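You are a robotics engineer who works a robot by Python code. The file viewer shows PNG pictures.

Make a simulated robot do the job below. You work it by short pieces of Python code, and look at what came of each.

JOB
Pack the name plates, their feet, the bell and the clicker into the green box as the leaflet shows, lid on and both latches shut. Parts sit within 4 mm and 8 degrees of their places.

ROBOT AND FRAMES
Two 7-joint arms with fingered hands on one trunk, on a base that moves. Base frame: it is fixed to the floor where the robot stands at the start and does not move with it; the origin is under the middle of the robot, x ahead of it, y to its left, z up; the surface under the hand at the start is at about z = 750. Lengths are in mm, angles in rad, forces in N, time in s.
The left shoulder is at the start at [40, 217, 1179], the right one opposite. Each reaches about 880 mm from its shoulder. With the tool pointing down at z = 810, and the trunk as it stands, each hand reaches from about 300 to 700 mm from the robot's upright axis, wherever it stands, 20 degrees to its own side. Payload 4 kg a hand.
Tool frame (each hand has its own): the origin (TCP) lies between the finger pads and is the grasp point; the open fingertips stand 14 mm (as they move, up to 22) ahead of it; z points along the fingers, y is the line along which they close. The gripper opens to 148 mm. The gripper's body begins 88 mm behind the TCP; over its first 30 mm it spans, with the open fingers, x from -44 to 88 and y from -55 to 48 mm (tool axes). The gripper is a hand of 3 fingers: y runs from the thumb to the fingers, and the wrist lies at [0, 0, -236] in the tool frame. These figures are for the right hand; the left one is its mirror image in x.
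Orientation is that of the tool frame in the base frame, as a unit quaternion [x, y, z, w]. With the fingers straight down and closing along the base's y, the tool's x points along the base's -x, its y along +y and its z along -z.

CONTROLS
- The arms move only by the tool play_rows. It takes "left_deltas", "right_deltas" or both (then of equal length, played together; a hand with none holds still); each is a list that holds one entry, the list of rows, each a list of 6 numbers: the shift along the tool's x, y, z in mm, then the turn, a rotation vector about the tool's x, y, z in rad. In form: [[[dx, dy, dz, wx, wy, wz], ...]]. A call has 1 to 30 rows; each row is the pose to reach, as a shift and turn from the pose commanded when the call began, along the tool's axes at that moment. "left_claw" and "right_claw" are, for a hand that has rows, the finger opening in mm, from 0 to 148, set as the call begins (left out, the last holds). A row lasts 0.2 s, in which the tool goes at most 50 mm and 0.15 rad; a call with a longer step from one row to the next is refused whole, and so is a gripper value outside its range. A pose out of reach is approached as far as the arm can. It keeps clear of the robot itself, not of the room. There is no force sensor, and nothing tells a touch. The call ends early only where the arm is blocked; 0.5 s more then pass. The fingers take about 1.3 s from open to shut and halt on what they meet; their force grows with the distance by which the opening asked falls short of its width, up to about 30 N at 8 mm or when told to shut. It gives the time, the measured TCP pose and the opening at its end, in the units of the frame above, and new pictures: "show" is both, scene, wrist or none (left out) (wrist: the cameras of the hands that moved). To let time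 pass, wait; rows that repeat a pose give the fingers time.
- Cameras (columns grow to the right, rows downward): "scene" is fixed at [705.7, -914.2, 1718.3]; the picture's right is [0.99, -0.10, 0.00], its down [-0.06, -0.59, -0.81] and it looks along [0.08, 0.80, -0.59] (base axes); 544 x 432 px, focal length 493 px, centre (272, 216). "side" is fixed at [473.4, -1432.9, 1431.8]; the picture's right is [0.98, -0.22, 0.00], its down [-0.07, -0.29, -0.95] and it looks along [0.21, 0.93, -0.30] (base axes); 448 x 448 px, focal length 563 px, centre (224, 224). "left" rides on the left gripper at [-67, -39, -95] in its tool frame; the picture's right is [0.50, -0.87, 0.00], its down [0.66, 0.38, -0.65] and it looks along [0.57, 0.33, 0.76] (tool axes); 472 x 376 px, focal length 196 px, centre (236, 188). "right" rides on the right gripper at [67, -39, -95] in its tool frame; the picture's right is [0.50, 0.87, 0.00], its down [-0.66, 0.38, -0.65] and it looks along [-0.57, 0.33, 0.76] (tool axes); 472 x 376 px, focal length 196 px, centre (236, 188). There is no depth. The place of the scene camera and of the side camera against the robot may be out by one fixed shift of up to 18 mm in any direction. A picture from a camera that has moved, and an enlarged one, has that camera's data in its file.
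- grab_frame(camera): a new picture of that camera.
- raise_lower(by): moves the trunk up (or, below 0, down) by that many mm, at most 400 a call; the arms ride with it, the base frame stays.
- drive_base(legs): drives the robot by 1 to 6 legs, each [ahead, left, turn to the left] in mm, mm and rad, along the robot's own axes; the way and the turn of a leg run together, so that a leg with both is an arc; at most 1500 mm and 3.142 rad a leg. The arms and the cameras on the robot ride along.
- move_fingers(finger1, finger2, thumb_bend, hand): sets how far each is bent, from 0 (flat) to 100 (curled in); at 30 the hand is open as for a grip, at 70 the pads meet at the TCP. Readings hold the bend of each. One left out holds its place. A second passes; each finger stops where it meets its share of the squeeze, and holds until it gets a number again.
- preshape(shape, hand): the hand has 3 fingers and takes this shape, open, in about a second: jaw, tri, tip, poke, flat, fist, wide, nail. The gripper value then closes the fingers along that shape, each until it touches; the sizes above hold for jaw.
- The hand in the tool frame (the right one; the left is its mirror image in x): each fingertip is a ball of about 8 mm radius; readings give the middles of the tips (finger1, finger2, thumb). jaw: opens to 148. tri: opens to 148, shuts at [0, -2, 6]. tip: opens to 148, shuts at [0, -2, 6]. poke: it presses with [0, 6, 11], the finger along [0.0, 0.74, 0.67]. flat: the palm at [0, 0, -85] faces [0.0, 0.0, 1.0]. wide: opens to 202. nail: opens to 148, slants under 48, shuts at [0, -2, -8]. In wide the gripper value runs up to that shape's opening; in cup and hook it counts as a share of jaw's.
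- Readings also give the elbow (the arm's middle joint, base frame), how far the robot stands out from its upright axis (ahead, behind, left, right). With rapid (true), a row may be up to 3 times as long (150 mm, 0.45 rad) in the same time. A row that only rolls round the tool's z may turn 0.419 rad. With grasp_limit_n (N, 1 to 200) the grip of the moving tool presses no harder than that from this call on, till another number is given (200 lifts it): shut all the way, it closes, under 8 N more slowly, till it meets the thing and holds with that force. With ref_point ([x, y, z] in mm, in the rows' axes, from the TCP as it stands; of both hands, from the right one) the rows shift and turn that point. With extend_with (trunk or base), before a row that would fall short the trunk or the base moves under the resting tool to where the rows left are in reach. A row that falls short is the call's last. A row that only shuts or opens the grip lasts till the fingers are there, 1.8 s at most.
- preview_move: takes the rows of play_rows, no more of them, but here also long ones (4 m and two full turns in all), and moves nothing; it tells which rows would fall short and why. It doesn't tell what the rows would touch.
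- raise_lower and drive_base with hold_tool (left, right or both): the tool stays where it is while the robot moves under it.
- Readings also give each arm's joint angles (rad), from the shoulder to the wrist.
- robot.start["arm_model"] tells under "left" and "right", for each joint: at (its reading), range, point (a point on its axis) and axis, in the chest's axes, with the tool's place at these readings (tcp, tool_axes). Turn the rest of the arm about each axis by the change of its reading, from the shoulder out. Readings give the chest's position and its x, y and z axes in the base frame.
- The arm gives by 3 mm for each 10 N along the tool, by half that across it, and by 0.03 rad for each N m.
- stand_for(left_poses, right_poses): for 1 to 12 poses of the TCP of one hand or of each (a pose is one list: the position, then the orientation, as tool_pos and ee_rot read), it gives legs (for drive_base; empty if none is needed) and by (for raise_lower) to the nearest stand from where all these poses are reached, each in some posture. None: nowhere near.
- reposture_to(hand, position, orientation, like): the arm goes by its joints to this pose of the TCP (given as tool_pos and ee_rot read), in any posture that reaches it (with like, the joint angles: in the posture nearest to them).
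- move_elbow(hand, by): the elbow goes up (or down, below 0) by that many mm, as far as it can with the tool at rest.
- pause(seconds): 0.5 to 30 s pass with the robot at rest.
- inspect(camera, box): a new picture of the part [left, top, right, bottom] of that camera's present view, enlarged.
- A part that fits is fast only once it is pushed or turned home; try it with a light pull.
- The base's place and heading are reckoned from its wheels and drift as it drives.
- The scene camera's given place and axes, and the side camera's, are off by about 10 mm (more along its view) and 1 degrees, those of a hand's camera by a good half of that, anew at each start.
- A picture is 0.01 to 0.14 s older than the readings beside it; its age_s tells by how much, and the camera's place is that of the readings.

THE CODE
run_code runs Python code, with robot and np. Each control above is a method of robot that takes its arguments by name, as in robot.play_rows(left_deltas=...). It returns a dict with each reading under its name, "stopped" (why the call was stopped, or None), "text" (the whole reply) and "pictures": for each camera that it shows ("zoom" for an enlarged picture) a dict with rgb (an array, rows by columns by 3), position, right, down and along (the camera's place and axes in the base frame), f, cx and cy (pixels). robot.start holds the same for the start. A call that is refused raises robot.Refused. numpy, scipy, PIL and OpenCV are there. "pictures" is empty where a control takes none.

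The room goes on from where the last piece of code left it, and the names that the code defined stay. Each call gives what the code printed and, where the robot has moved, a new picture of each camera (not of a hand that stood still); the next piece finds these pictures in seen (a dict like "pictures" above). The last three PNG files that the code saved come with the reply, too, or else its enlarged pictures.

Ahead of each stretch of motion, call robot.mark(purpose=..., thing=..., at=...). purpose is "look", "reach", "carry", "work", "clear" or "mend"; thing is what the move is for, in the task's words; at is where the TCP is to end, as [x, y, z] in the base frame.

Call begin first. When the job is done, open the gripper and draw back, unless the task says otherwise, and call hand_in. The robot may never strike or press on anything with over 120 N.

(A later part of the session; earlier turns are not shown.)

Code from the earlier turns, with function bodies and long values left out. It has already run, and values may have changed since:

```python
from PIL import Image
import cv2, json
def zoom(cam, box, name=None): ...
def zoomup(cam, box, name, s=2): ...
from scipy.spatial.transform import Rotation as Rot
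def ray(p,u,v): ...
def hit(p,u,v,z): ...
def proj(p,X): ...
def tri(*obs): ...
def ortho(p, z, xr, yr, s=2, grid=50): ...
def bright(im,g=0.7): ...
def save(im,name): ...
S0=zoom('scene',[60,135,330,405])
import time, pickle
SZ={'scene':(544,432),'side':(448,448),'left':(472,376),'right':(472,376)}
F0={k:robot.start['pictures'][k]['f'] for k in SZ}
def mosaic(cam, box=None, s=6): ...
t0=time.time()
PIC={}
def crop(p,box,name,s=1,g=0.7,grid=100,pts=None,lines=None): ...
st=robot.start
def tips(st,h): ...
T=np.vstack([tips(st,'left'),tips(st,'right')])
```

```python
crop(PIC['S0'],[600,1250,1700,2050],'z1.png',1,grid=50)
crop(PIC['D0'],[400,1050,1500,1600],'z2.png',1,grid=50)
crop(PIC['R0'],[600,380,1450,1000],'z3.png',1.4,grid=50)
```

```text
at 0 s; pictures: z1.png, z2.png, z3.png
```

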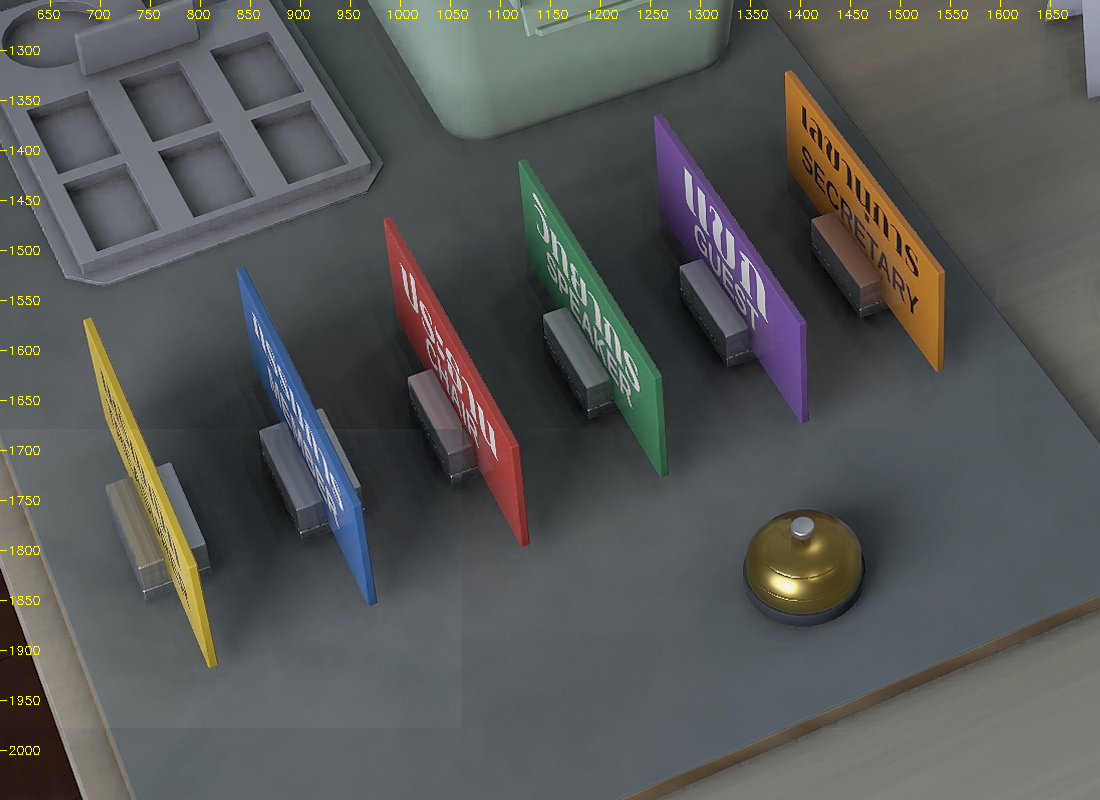

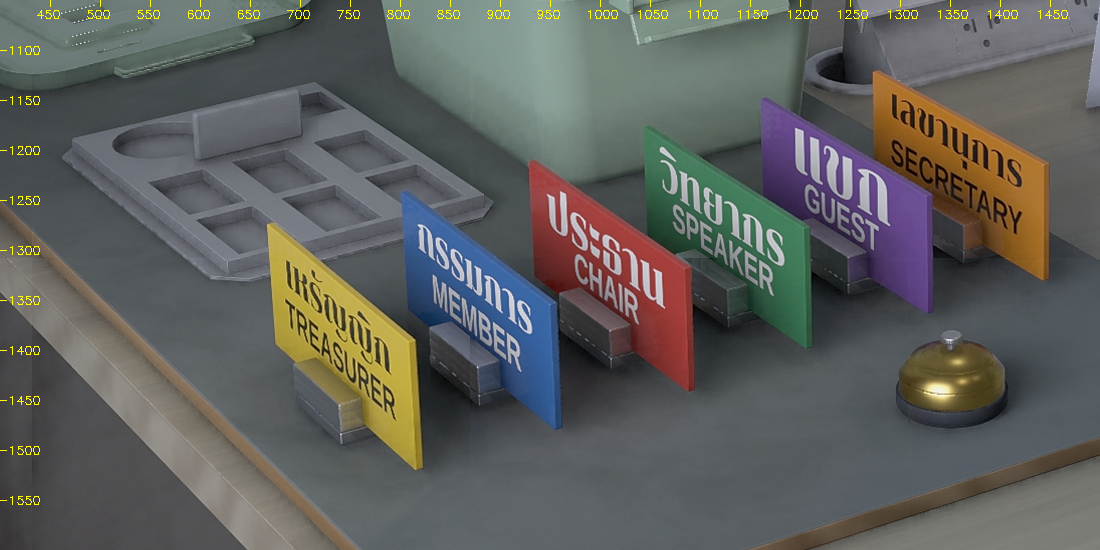

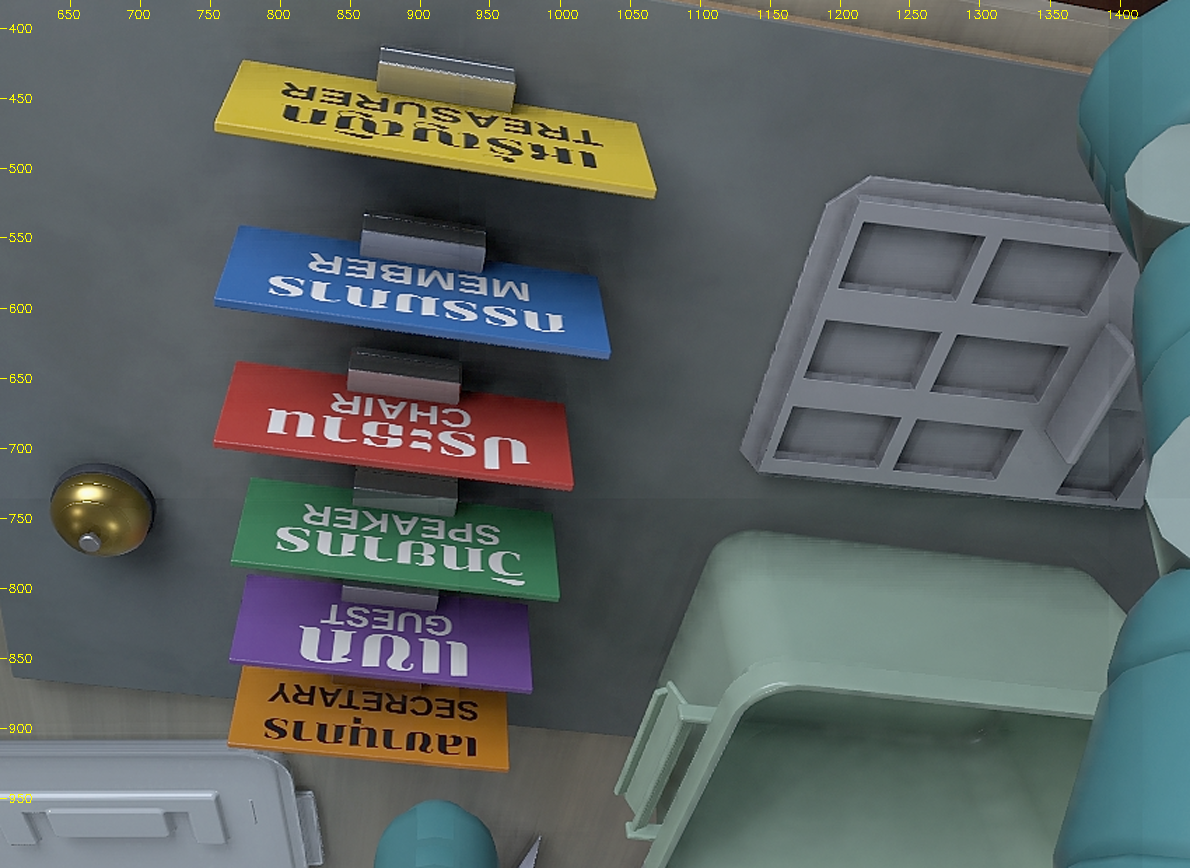

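```python
OBS={}  # pic -> name -> (u,v)
def add(pic,off,s,d):
    OBS.setdefault(pic,{})
    for k,(a,b) in d.items(): OBS[pic][k]=(off[0]+(a+0.5)/s, off[1]+(b+0.5)/s)
add('S0',(600,1250),1,dict(yTL=(84,320),yTR=(190,568),yBR=(209,667),bTL=(237,269),bTR=(354,505),bBR=(370,605),rTL=(384,220),rTR=(511,446),rBR=(523,546),gTL=(519,162),gTR=(654,378),gBR=(662,476),pTL=(654,117),pTR=(799,323),pBR=(802,423),oTL=(785,73),oTR=(938,274),oBR=(937,371),knob=(802,527),
 t00nR=(99,251),t00nL=(64,187),t00fL=(124,165),t00fR=(160,229),t01nL=(27,111),t01fL=(86,91),t01fR=(120,151),t01nR=(60,173),t10nL=(159,152),t10fL=(218,131),t10fR=(256,195),t10nR=(195,217),t20nL=(252,121),t20fL=(310,100),t20fR=(349,163),t20nR=(290,185),t21nL=(211,50),t21fL=(267,31),t21fR=(304,89),t21nR=(246,110)))
add('D0',(400,1050),1,dict(yTL=(267,225),yTR=(409,340),yBR=(416,469),bTL=(401,193),bTR=(550,303),bBR=(555,429),rTL=(529,162),rTR=(685,268),rBR=(688,391),gTL=(644,128),gTR=(804,226),gBR=(806,348),pTL=(762,99),pTR=(926,194),pBR=(927,313),oTL=(873,72),oTR=(1043,164),oBR=(1043,279),knob=(952,335)))
add('R0',(600,380),1.4,dict(yBR=(243,60),yTR=(215,124),yTL=(656,189),bBR=(239,225),bTR=(215,299),bTL=(610,351),rBR=(235,362),rTR=(214,441),rTL=(573,484),gBR=(250,478),gTR=(231,561),gTL=(559,596),pBR=(247,575),pTR=(230,659),pTL=(532,689),oTR=(228,743),oTL=(509,768),knob=(90,543),
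 t00nR=(865,222),t00nL=(986,237),t00fL=(956,298),t00fR=(837,285),t01nR=(1000,239),t01nL=(1120,253),t01fL=(1085,314),t01fR=(970,300),t10nR=(824,320),t10nL=(937,333),t10fL=(912,388),t10fR=(801,377),t20nR=(791,407),t20nL=(897,417),t20fL=(877,467),t20fR=(772,457),t21nR=(911,419),t21nL=(1021,430),t21fL=(993,478),t21fR=(890,468)))
crop(PIC['S0'],[430,660,1130,1400],'z1.png',1.5,grid=50)
crop(PIC['D0'],[100,800,950,1320],'z2.png',1.4,grid=50)
crop(PIC['L0'],[0,0,1100,950],'z3.png',1.1,grid=50)
```

```text
at 0 s; pictures: z1.png, z2.png, z3.png
```

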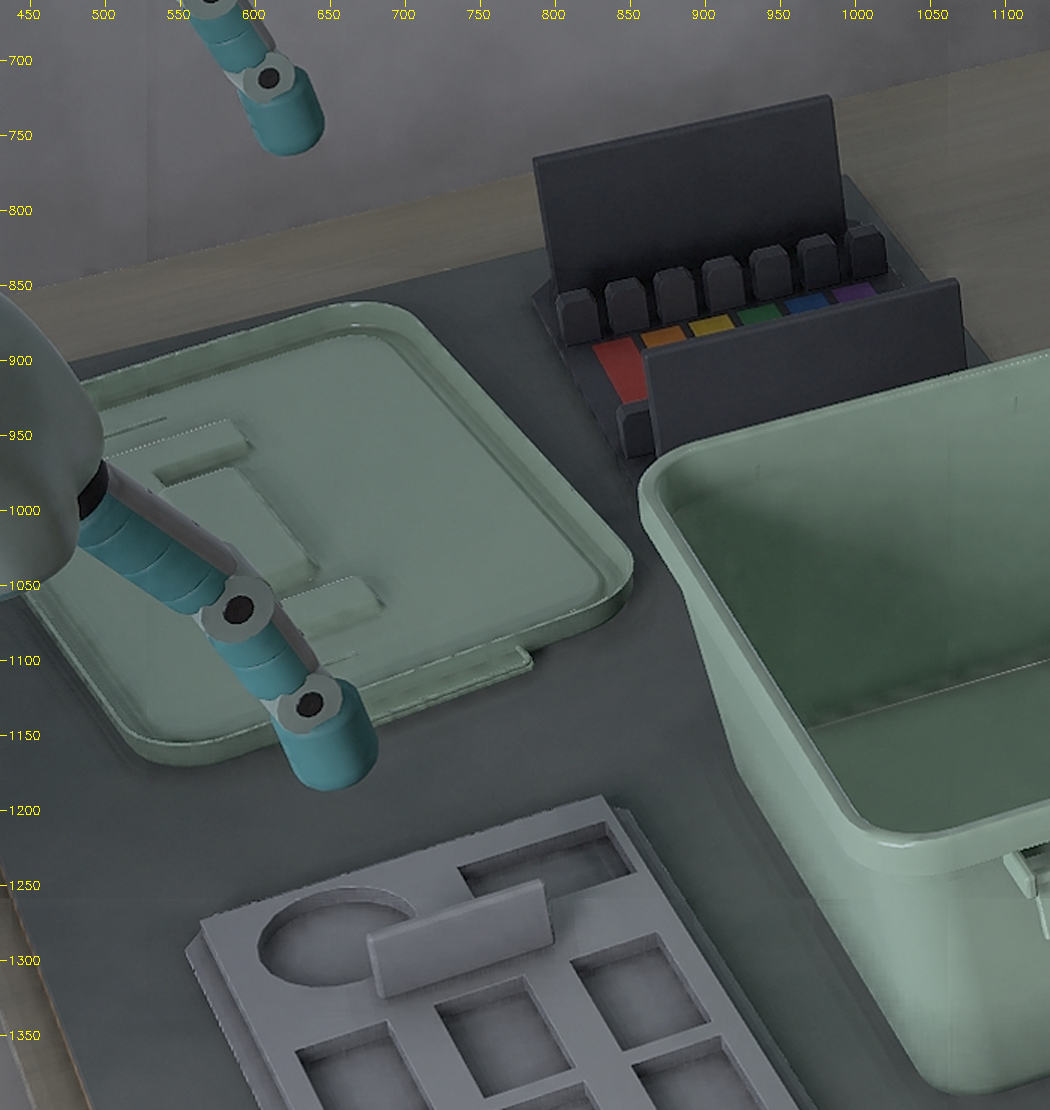

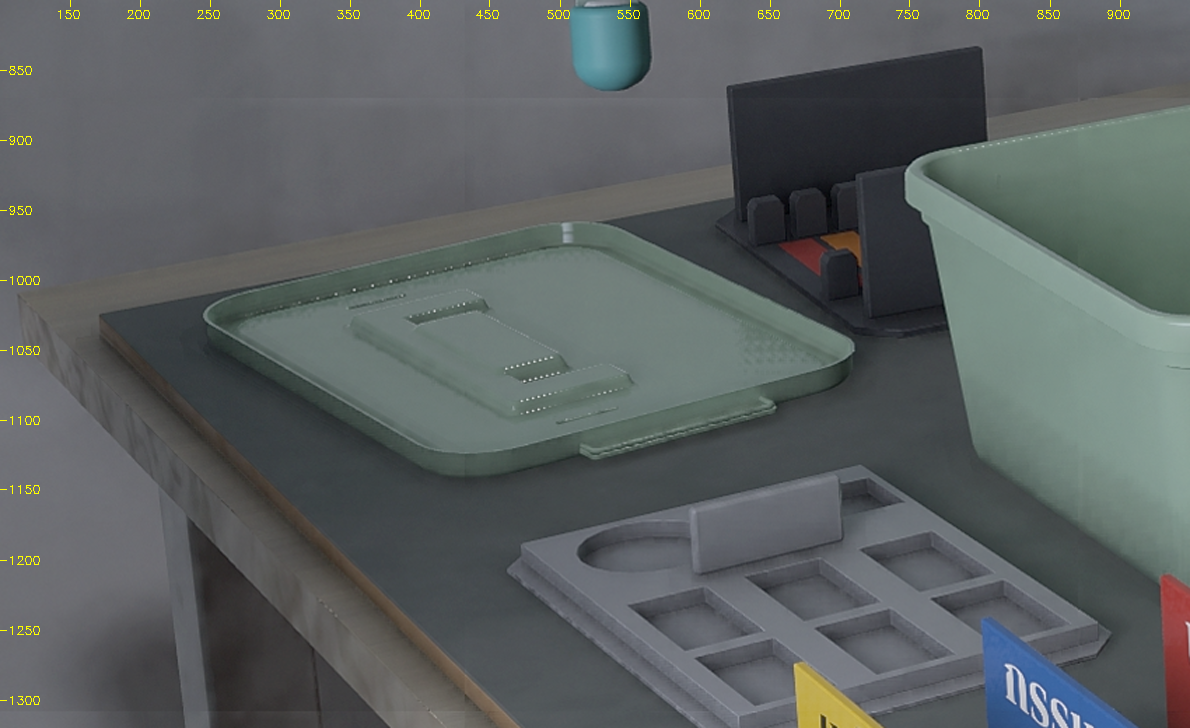

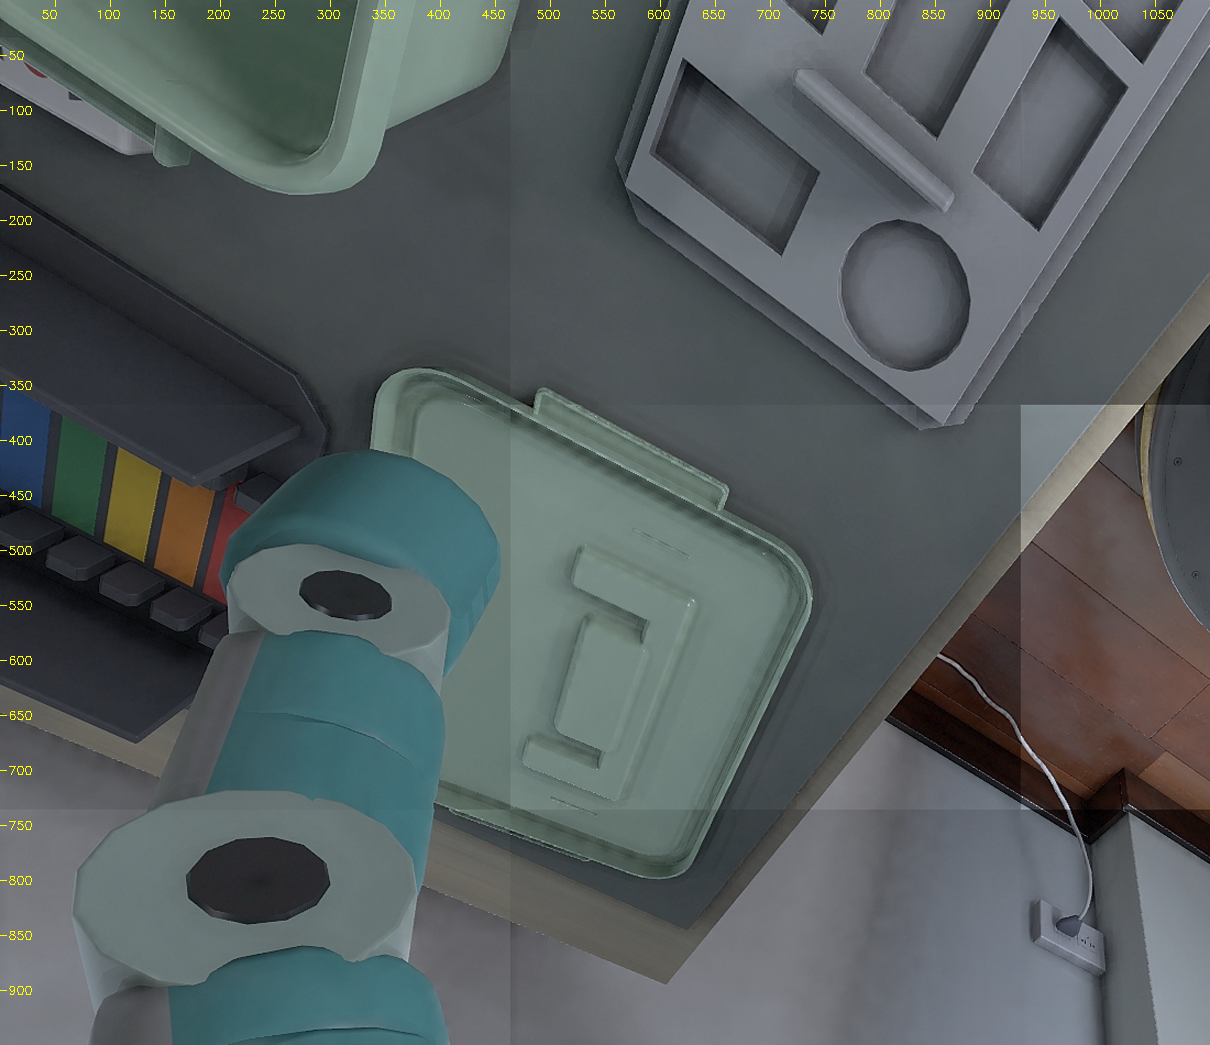

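```python
add('S0',(430,660),1.5,dict(rkAn=(533,158),rkAf=(829,95),rkBn=(642,351),rkBf=(956,279),tcnL=(457,868),tcfL=(606,821),tcfR=(637,874),tTfL=(601,795),tTnL=(200,921),t11nL=(434,1005),t11fL=(525,977),t11nR=(486,1097),t11fR=(575,1068)))
add('D0',(100,800),1.4,dict(rkAn=(727,87),rkAf=(979,46),rkBn=(856,175),tTfL=(861,465),tTnL=(522,543),t01nL=(627,604),t01fL=(705,588),t01fR=(761,624),t01nR=(682,642),t11nL=(745,575),t11fL=(821,559),t11fR=(879,594),t11nR=(802,612),t21nL=(860,548),t21fL=(931,532),t21fR=(992,567),t21nR=(919,583),t00nL=(694,657),t00fL=(775,639),t10nL=(815,626),t10fL=(891,609),t10fR=(955,650),t10nR=(878,668),t20nL=(931,597),t20fL=(1005,580),matNL=(100,315),tabNL=(17,288),tcfR=(903,503)))
add('L0',(0,0),1.1,dict(tcfR=(683,58),tcfL=(649,151),tcnL=(781,255),tTfL=(625,184),tTnL=(943,424),t01nL=(1039,231),t01fL=(973,172),t01fR=(1059,16),t01nR=(1128,87),t11nL=(938,139),t11fL=(863,73),t00nL=(1143,64),t21nL=(823,36),matNL=(688,929),tabNL=(667,984),rkAn=(136,743),rkBn=(199,483)))
crop(PIC['L0'],[1100,300,1888,1100],'z1.png',1,grid=50)
crop(PIC['R0'],[0,100,800,900],'z2.png',1,grid=50)
crop(PIC['R0'],[1300,300,1888,1300],'z3.png',1,grid=50)
```

```text
at 0 s; pictures: z1.png, z2.png, z3.png
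```

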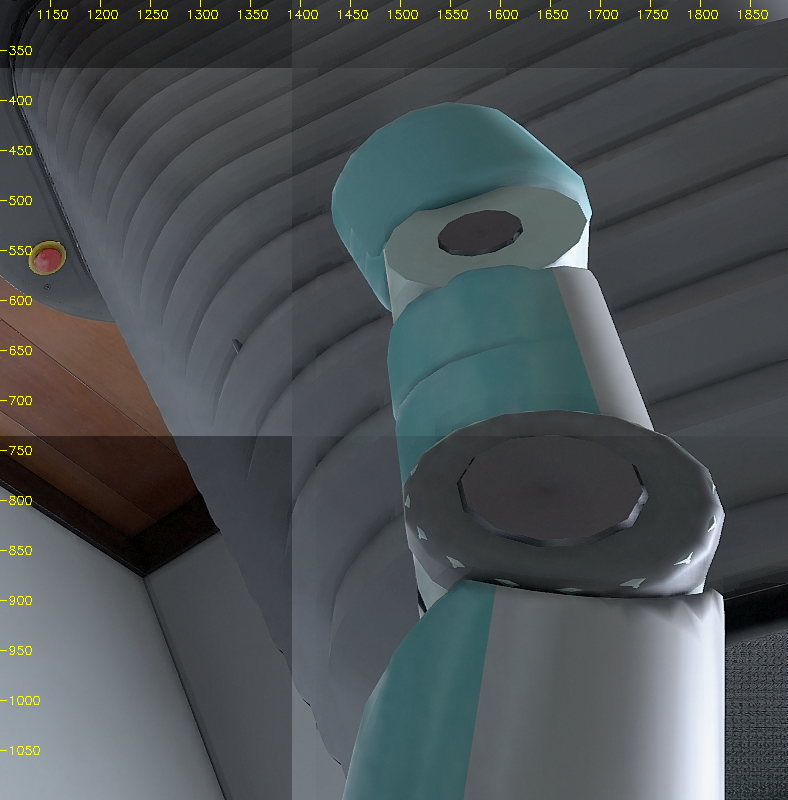

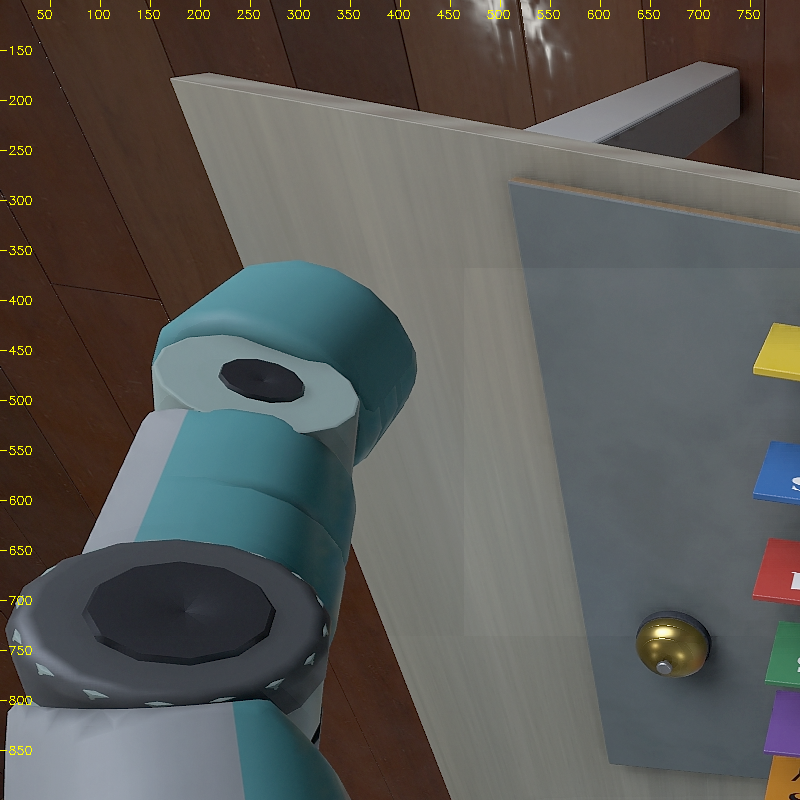

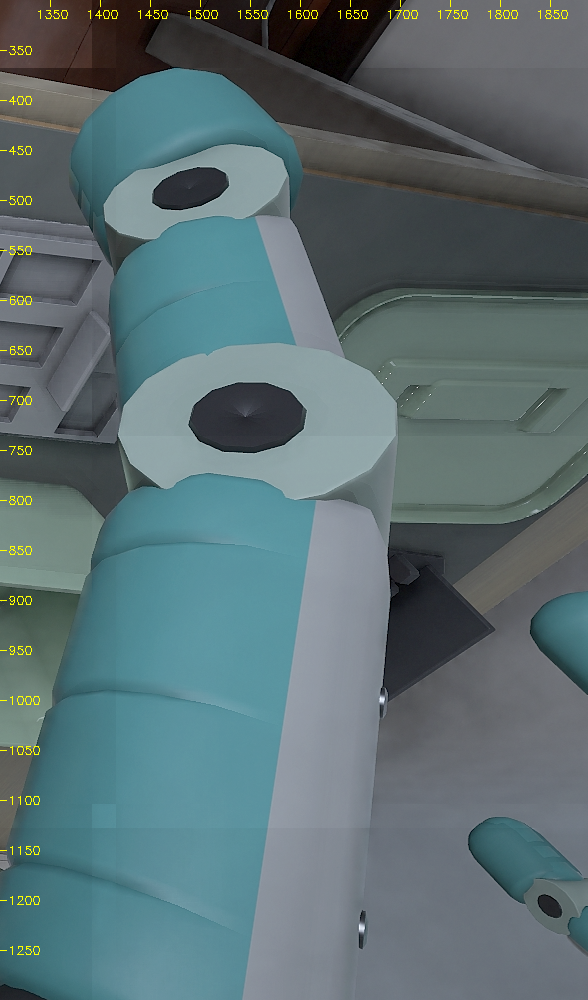

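```python
from scipy.optimize import least_squares
add('R0',(0,100),1,dict(matNR=(510,183),tabNR=(171,79),matFR=(609,763)))
add('R0',(1300,300),1,dict(rkAn=(494,629)))
add('D0',(400,1050),1,{})
HUB={} # pic -> list of (hand, finger idx, joint, u, v)
def addh(pic,off,s,L):
    HUB.setdefault(pic,[])
    for h,i,j,a,b in L: HUB[pic].append((h,i,j,off[0]+(a+.5)/s,off[1]+(b+.5)/s))
addh('S0',(100,400),1,[('left',0,'m',471,254),('left',0,'d',509,312),('right',1,'m',488,666),('right',1,'d',536,730),('right',0,'m',107,690),('right',0,'d',107,757)])
addh('D0',(200,300),1.5,[('right',0,'m',254,526),('right',0,'d',229,639),('right',1,'m',730,502),('right',1,'d',771,609),('left',0,'d',574,427),
   ('right',0,'e',237,738),('right',2,'e',505,846),('right',1,'e',778,707),('left',0,'e',581,508),('left',2,'e',345,605),('left',1,'e',130,531)])
addh('R0',(0,100),1,[('right',2,'d',263,379),('right',2,'t',187,609)])
addh('R0',(1300,300),1,[('right',0,'d',191,187),('right',0,'m',246,414),('left',1,'d',550,905)])
addh('L0',(1100,300),1,[('left',2,'d',480,232),('left',2,'t',545,489)])
addh('L0',(0,0),1.1,[('left',0,'d',345,594),('left',0,'m',259,877)])
def pose(st,h): return np.array(st[h+'_tool_pos'],float), Rot.from_quat(st[h+'_ee_rot']).as_matrix()
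STATE={k:robot.start for k in PIC}
PHI={'right':[30,150,270],'left':[150,30,270]}
def camR(p): 
    R=np.stack([p['right'],p['down'],p['along']],1); U,_,V=np.linalg.svd(R); return U@V
def fixcam(p,d):
    # d: 6 numbers, shift (camera axes) and turn (camera axes)
    R=camR(p); q=dict(p); R2=R@Rot.from_rotvec(d[3:]).as_matrix()
    q.update(position=np.array(p['position'])+R@d[:3],right=R2[:,0],down=R2[:,1],along=R2[:,2]); return q
CAMS=['scene','side','left','right']
def hubpos(st,h,i,j,hp,campos):
    P,R=pose(st,h); ph=np.radians(PHI[h][i]); er=np.array([np.cos(ph),np.sin(ph),0]); et=np.array([-np.sin(ph),np.cos(ph),0])
    if j=='e': return P+R@(82*er+[0,0,14.])
    r,z,w={'d':hp[0:3],'m':hp[3:6],'t':(hp[3],hp[4],hp[6])}[j]
    c=r*er+[0,0,z]; sd=np.sign((R.T@(campos-P)-c)@et)
    return P+R@(c+sd*w*et)
names=sorted({n for pic in OBS for n in OBS[pic] if sum(n in OBS[q] for q in OBS)>=2})
X0=np.array([tri(*[(PIC[q],*OBS[q][n]) for q in OBS if n in OBS[q]])[0] for n in names])
def res(x,verbose=False):
    D={c:x[6*i:6*i+6]*[1,1,1,.001,.001,.001] for i,c in enumerate(CAMS)}; hp=x[24:31]; X=x[31:].reshape(-1,3); r=[]
    for q in OBS:
        p=fixcam(PIC[q],D[PIC[q]['cam']])
        ii=[i for i,n in enumerate(names) if n in OBS[q]]
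        e=proj(p,X[ii])-np.array([OBS[q][names[i]] for i in ii]); r.append(e.ravel())
        if verbose: print(q,np.sqrt((e**2).mean()),[(names[i],ee.round(1)) for i,ee in zip(ii,e) if np.abs(ee).max()>2])
        for h,i,j,u,v in HUB.get(q,[]):
            Xh=hubpos(STATE[q],h,i,j,hp,p['position']); e=proj(p,Xh)[0]-[u,v]
            dist=np.linalg.norm(Xh-p['position']); sig=np.hypot(1,(0.8 if j=='e' else 0.4)*p['f']/dist)
            r.append(e/sig)
            if verbose: print('   ',h,i,j,e,(e*dist/p['f']).round(2))
    for i,c in enumerate(CAMS):
        r.append(x[6*i:6*i+6]/([20,20,20,17,17,17] if i<2 else [6,6,6,10,10,10]))
    return np.concatenate(r)
x0=np.r_[np.zeros(24),80,-10,9,70,-40,10,11,X0.ravel()]
sol=least_squares(res,x0,loss='soft_l1',x_scale=1.0)
res(sol.x,True)
print(sol.x[:24].reshape(4,6),sol.x[24:31])
CAL={c:sol.x[6*i:6*i+6]*[1,1,1,.001,.001,.001] for i,c in enumerate(CAMS)}
HP=sol.x[24:31]
PT=dict(zip(names,sol.x[31:].reshape(-1,3)))
for n in names: print(n,PT[n])
```

```text
S0 0.6826714227962026 [('rkBn', array([-0.6,  2.5])), ('t00nL', array([-0.6, -2.8])), ('t21nR', array([-2.4, -0.1]))]
    left 0 m [0.3 0.3] [0.1 0.1]
    left 0 d [1.6 0.4] [0.7 0.2]
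    right 1 m [-2.  1.] [-0.7  0.3]
    right 1 d [-0.7 -0.2] [-0.2 -0.1]
    right 0 m [ 0.7 -0. ] [ 0.3 -0. ]
    right 0 d [ 0.4 -0.4] [ 0.1 -0.1]
D0 0.8385699032703495 [('t00fL', array([-3.2,  0.5])), ('t01nR', array([2.2, 4. ])), ('t11nR', array([2.4, 0.4]))]
    right 0 m [ 0.5 -0.1] [ 0.2 -0. ]
    right 0 d [0.5 0.7] [0.2 0.3]
    right 1 m [-2.6 -0.7] [-1.1 -0.3]
    right 1 d [-0.6  0.1] [-0.3  0.1]
    left 0 d [0.8 0.3] [0.4 0.1]
    right 0 e [ 2.  -0.6] [ 0.8 -0.3]
    right 2 e [-0.  1.] [-0.   0.4]
    right 1 e [-0.2 -1.7] [-0.1 -0.7]
    left 0 e [ 1.5 -0.2] [ 0.8 -0.1]
    left 2 e [2.1 0.4] [1.  0.2]
    left 1 e [5.9 0.4] [3.  0.2]
R0 0.7827418069158701 [('rkAn', array([-2.8, -2.4])), ('t01fR', array([1.6, 3.1]))]
    right 2 d [3.3 0.7] [0.5 0.1]
    right 2 t [-7.7 -1.2] [-0.8 -0.1]
    right 0 d [-0.   5.7] [-0.   0.8]
    right 0 m [-2.5 -0.2] [-0.2 -0. ]
    left 1 d [ 712.6 -219.4] [ 371.4 -114.3]
L0 0.5119344292621859 []
    left 2 d [-8.   5.1] [-1.1  0.7]
    left 2 t [4.  1.8] [0.4 0.2]
    left 0 d [-1.5 -2.7] [-0.2 -0.3]
    left 0 m [ 1.6 -5.5] [ 0.2 -0.6]
[[ 10.4  -0.3  19.2  -5.6  11.1   7.3]
 [  9.2  -4.6  13.1  -0.3 -12.1   6.9]
 [  1.5  -6.1   0.4  -8.    4.2   1.5]
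 [  5.    1.5  -0.8  -1.   19.3  -5.4]] [ 77.9 -14.6   6.2  66.  -46.5   7.3   7.2]
bBR [ 590.9 -108.4  771.2]
bTL [537.2  29.2 829. ]
bTR [ 591.3 -108.1  829.9]
gBR [709.5 -53.2 770.6]
gTL [655.9  84.3 828.2]
gTR [709.4 -53.7 829.8]
knob [ 764.3 -108.4  795.8]
matNL [190.3 620.4 762.4]
oBR [830.6  -6.4 770.6]
oTL [777.  132.1 827.9]
oTR [830.8  -5.7 828.5]
pBR [770.  -29.7 770.4]
pTL [716.5 107.9 828.3]
pTR [770.2 -29.  829.2]
rBR [651.7 -84.8 771.1]
rTL [597.9  53.  828.7]
rTR [651.8 -84.3 829.4]
rkAf [577.2 720.3 828.2]
rkAn [462.1 681.  828.7]
rkBn [514.4 524.7 830.5]
t00fL [467.9 167.4 771.2]
t00fR [488.7 119.1 772.6]
t00nL [441.3 155.8 771.9]
t00nR [461.9 110.4 770.1]
t01fL [445.  222.2 771.3]
t01fR [465.6 174.5 773.5]
t01nL [417.9 210.1 772.2]
t01nR [438.4 162.7 773.1]
t10fL [510.4 184.9 771.8]
t10fR [531.  136.  773.9]
t10nL [483.7 172.4 772.8]
t10nR [504.  124.6 774.1]
t11fL [487.2 240.4 771. ]
t11fR [507.7 187.  776.6]
t11nL [459.6 227.9 772.4]
t11nR [480.7 176.3 776.7]
t20fL [552.4 203.9 771.2]
t20fR [572.7 155.3 772.2]
t20nL [525.5 190.1 772.6]
t20nR [546.  143.8 771.7]
t21fL [528.6 258.2 771.3]
t21fR [548.9 208.  774.8]
t21nL [501.6 246.4 771.7]
t21nR [522.  193.8 776.6]
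tTfL [505.6 334.8 771.5]
tTnL [378.6 280.1 772.2]
tabNL [147.6 686.6 755.8]
tcfL [508.2 319.8 772. ]
tcfR [520.4 291.1 770.8]
tcnL [460.3 299.7 771.8]
yBR [ 530.  -132.4  771.6]
yTL [476.4   5.5 829.3]
yTR [ 530.9 -132.4  830.3]
at 0 s; pictures: none, as the robot has not moved
```

```python
HUB['R0']=[h for h in HUB['R0'] if h[0]=='right']
for n in ['t01nR','t11nR','t21nR','t11fR','t21fR','t01fR']: OBS['D0'].pop(n,None)
def cal(p): return fixcam(p,CAL[p['cam']])
C={k:cal(PIC[k]) for k in PIC}
TH=np.radians(21.5)
def Rz(a): return np.array([[np.cos(a),-np.sin(a),0],[np.sin(a),np.cos(a),0],[0,0,1]])
RT=Rz(TH)
def W(q): return np.asarray(q,float)@RT.T     # table -> base
def U(q): return np.asarray(q,float)@RT       # base -> table
def tabpic(p):
    q=dict(p)
    for k in ['position','right','down','along']: q[k]=U(p[k])
    return q
CT={k:tabpic(C[k]) for k in C}
for n in names: print(n,U(PT[n]),end='; ')
save(bright(ortho(CT['S0'],880,(580,880),(-140,240),2.6,20)),'z1.png')
save(bright(ortho(CT['D0'],880,(580,880),(-140,240),2.6,20)),'z2.png')
save(bright(ortho(CT['R0'],880,(580,880),(-140,240),2.6,20)),'z3.png')
```

```text
bBR [ 510.1 -317.4  771.2]; bTL [ 510.5 -169.7  829. ]; bTR [ 510.5 -317.3  829.9]; gBR [ 640.7 -309.6  770.6]; gTL [ 641.1 -161.9  828.2]; gTR [ 640.4 -310.   829.8]; knob [ 671.4 -381.   795.8]; matNL [404.5 507.5 762.4]; oBR [ 770.5 -310.3  770.6]; oTL [ 771.3 -161.9  827.9]; oTR [ 770.9 -309.8  828.5]; pBR [ 705.6 -309.8  770.4]; pTL [ 706.2 -162.2  828.3]; pTR [ 705.9 -309.3  829.2]; rBR [ 575.3 -317.8  771.1]; rTL [ 575.7 -169.8  828.7]; rTR [ 575.6 -317.3  829.4]; rkAf [801.1 458.7 828.2]; rkAn [679.5 464.3 828.7]; rkBn [670.9 299.7 830.5]; t00fL [496.7 -15.8 771.2]; t00fR [498.3 -68.3 772.6]; t00nL [467.7 -16.8 771.9]; t00nR [470.2 -66.6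 770.1]; t01fL [495.5  43.6 771.3]; t01fR [497.2  -8.3 773.5]; t01nL [465.8  42.4 772.2]; t01nR [467.6  -9.3 773.1]; t10fL [542.7 -15.  771.8]; t10fR [543.9 -68.1 773.9]; t10nL [513.2 -16.8 772.8]; t10nR [514.6 -68.8 774.1]; t11fL [541.4  45.1 771. ]; t11fR [540.9 -12.1 776.6]; t11nL [511.1  43.6 772.4]; t11nR [511.9 -12.2 776.7]; t20fL [588.7 -12.7 771.2]; t20fR [589.7 -65.4 772.2]; t20nL [558.6 -15.8 772.6]; t20nR [560.7 -66.3 771.7]; t21fL [586.5  46.5 771.3]; t21fR [586.9  -7.6 774.8]; t21nL [557.   45.5 771.7]; t21nR [556.7 -11.  776.6]; tTfL [593.2 126.2 771.5]; tTnL [454.9 121.9 772.2]; tabNL [388.9 584.8 755.8]; tcfL [590.  111.3 772. ]; tcfR [590.9  80.1 770.8]; tcnL [538.1 110.2 771.8]; yBR [ 444.6 -317.4  771.6]; yTL [ 445.3 -169.5  829.3]; yTR [ 445.4 -317.8  830.3];
at 0 s; pictures: z1.png, z2.png, z3.png
```

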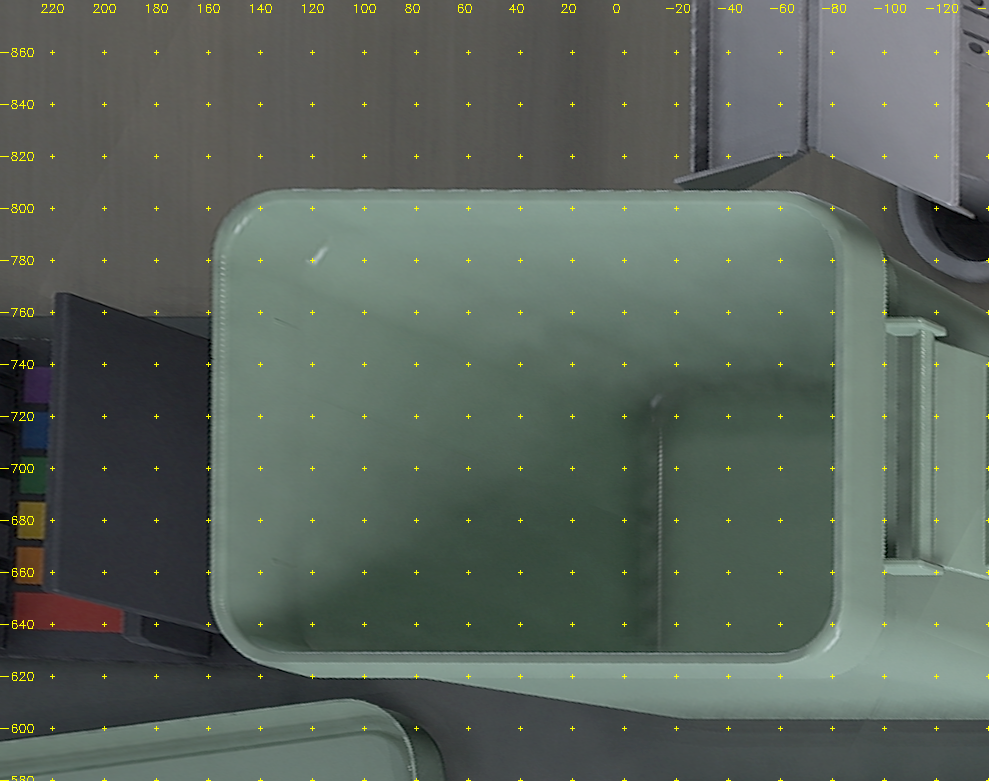

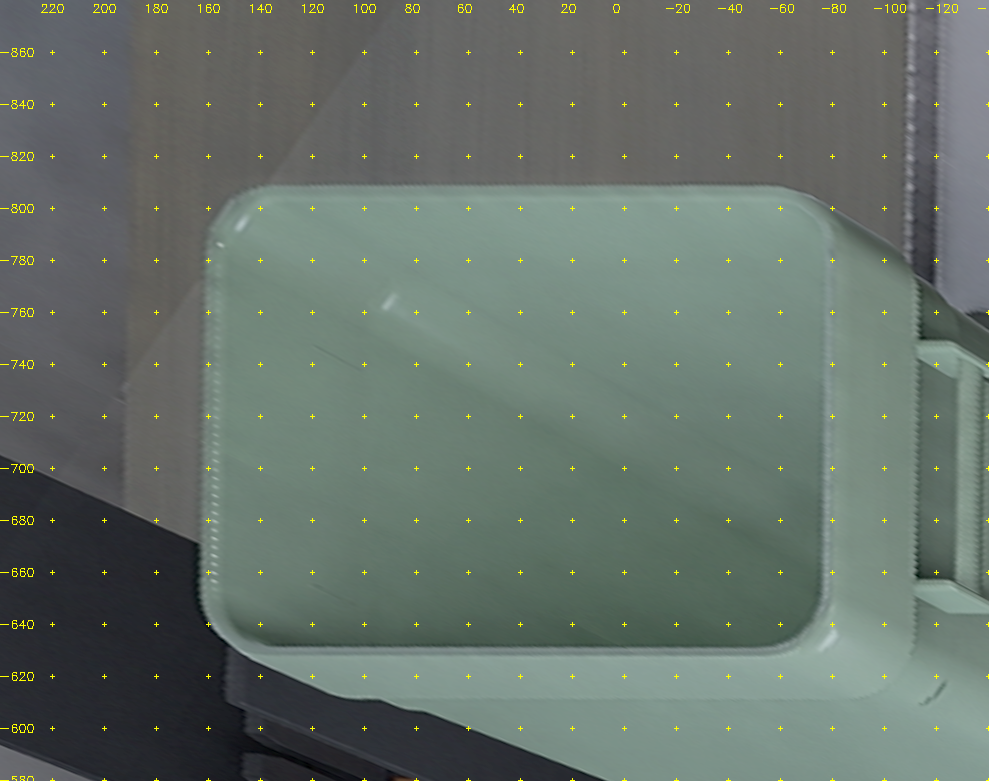

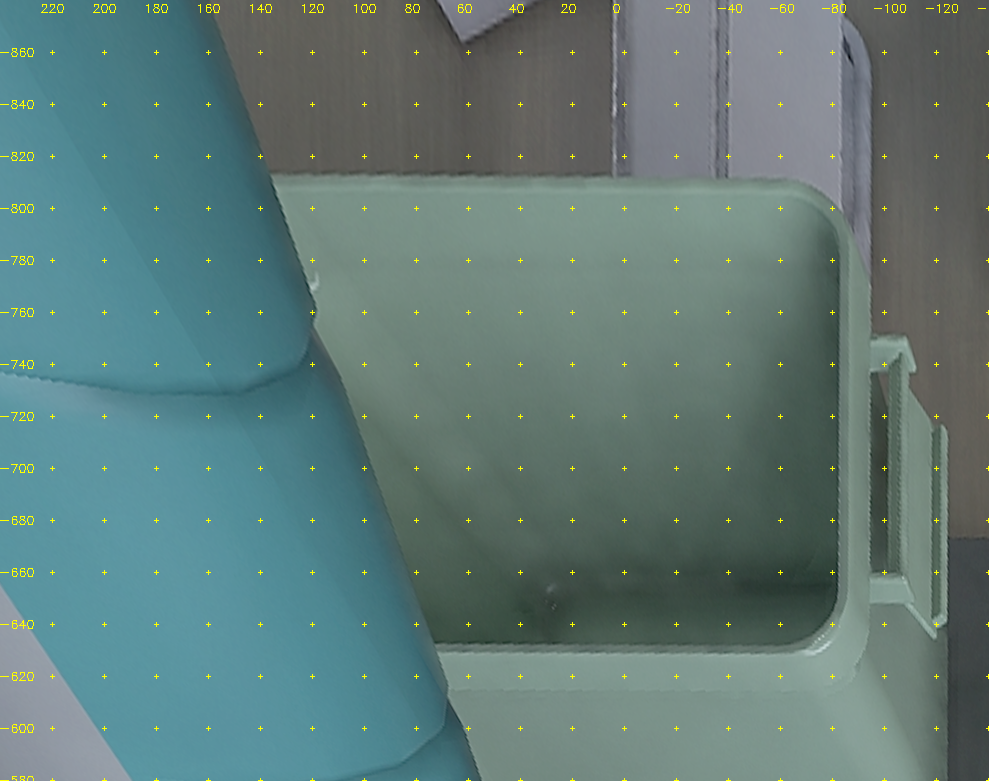

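```python
def zs(cam,box,s=2,g=0.7):
    p=zoom(cam,box); return cv2.resize(bright(p['rgb'],g),None,fx=s,fy=s,interpolation=cv2.INTER_CUBIC)
a=zs('scene',[196,218,250,261],1.3); b=zs('side',[163,228,209,263],1.3); c=zs('right',[255,205,300,255],1.3); d=zs('scene',[414,215,468,258],1.3)
def tile(ims,nc=2):
    h=max(i.shape[0] for i in ims); w=max(i.shape[1] for i in ims); nr=(len(ims)+nc-1)//nc
    o=np.zeros((h*nr,w*nc,3),np.uint8)
    for k,i in enumerate(ims): o[(k//nc)*h:(k//nc)*h+i.shape[0],(k%nc)*w:(k%nc)*w+i.shape[1]]=i
    return o
save(tile([a,b,c,d]),'z1.png')
save(zs('scene',[280,105,365,172],2),'z2.png')
save(zs('right',[275,285,335,365],2.6)[::-1,::-1].copy(),'z3.png')
```

```text
at 0 s; pictures: z1.png, z2.png, z3.png
```

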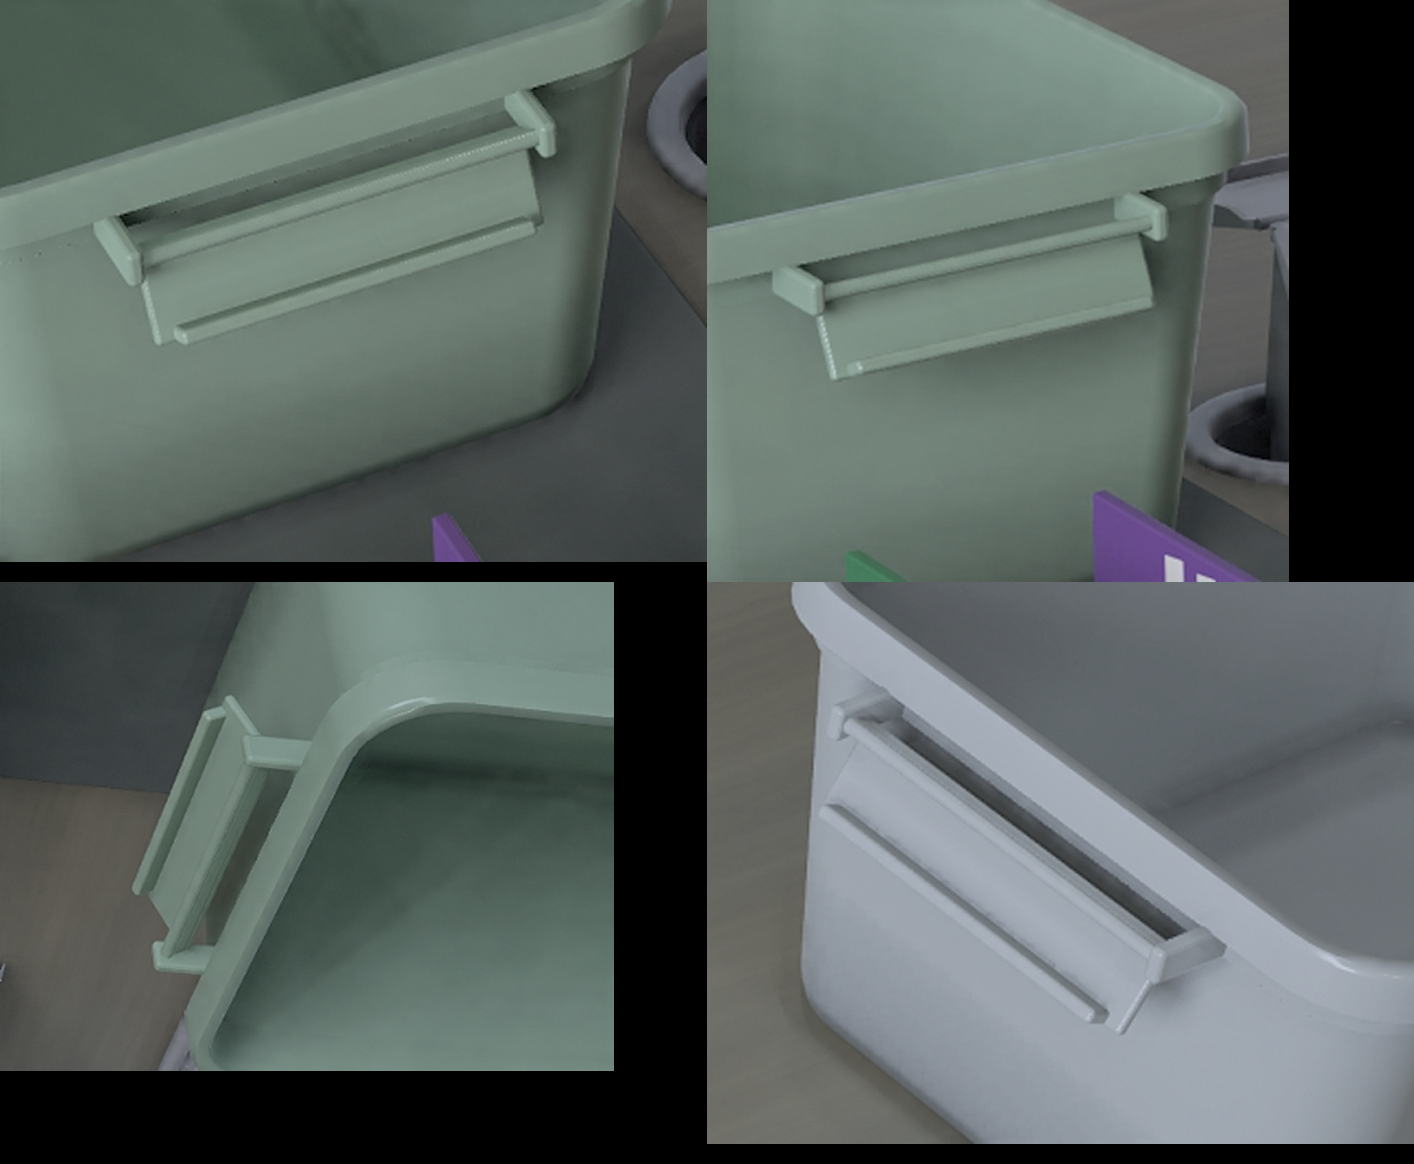

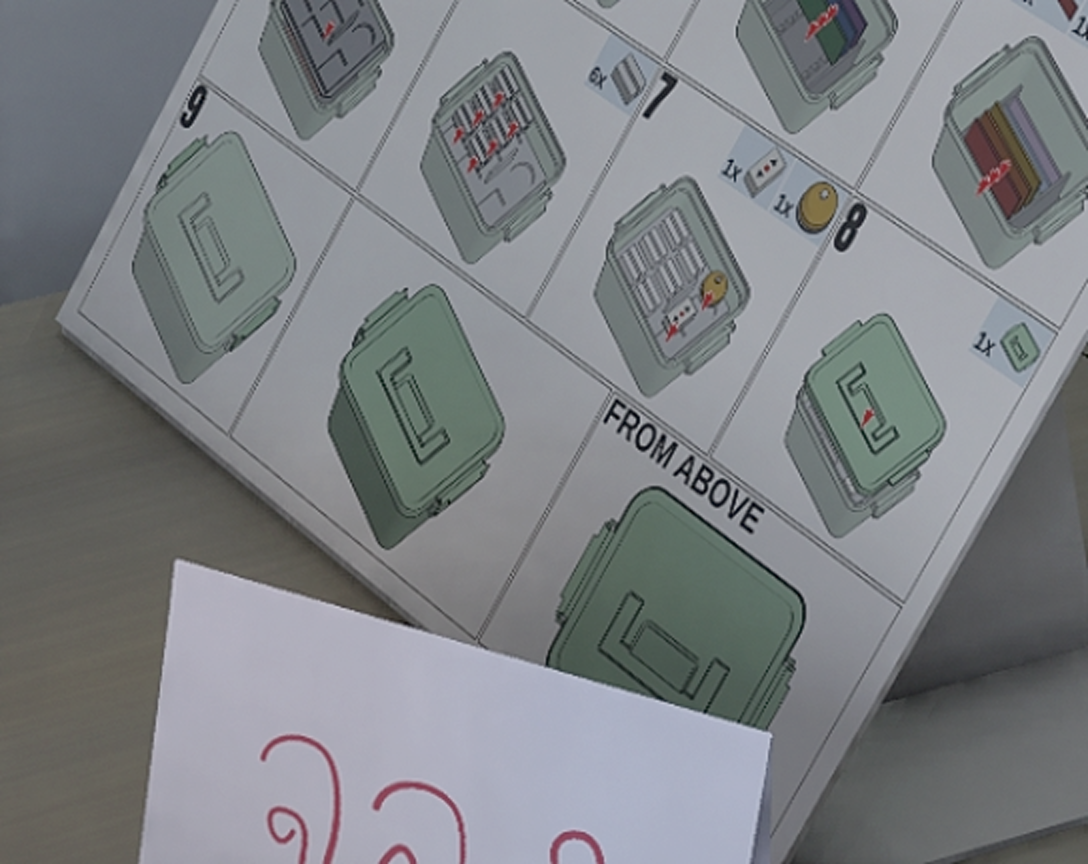

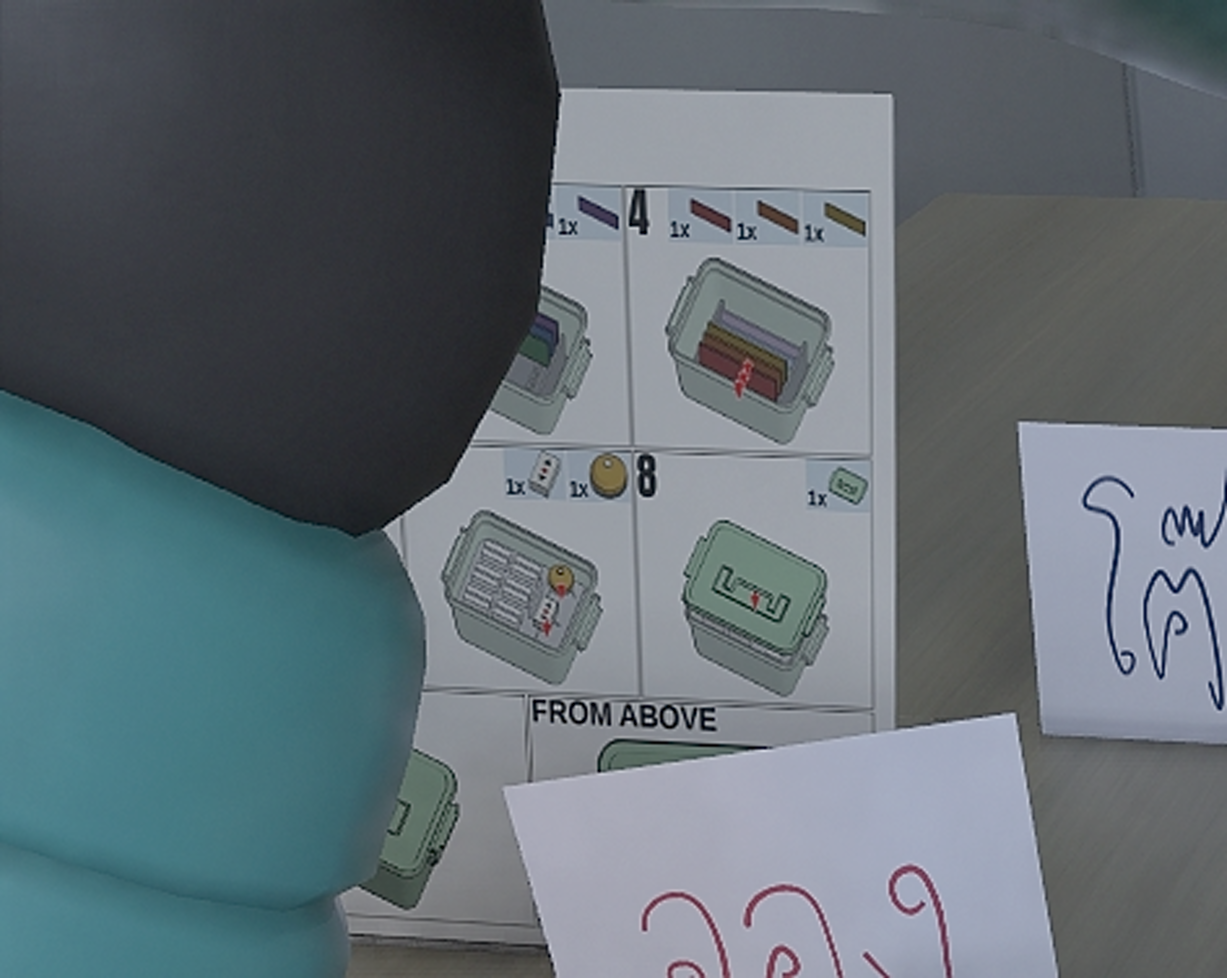

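```python
a=bright(ortho(CT['L0'],0,(-600,900),(-700,1300),0.55,100))
b=bright(ortho(CT['R0'],0,(-600,900),(-700,1300),0.55,100))
save(a,'z1.png'); save(b,'z2.png')
PIC['Sfull']=mosaic('scene',None,2); CT['Sfull']=tabpic(cal(PIC['Sfull']))
save(bright(PIC['Sfull']['rgb']),'z3.png')
```

```text
at 0 s; pictures: z1.png, z2.png, z3.png
```

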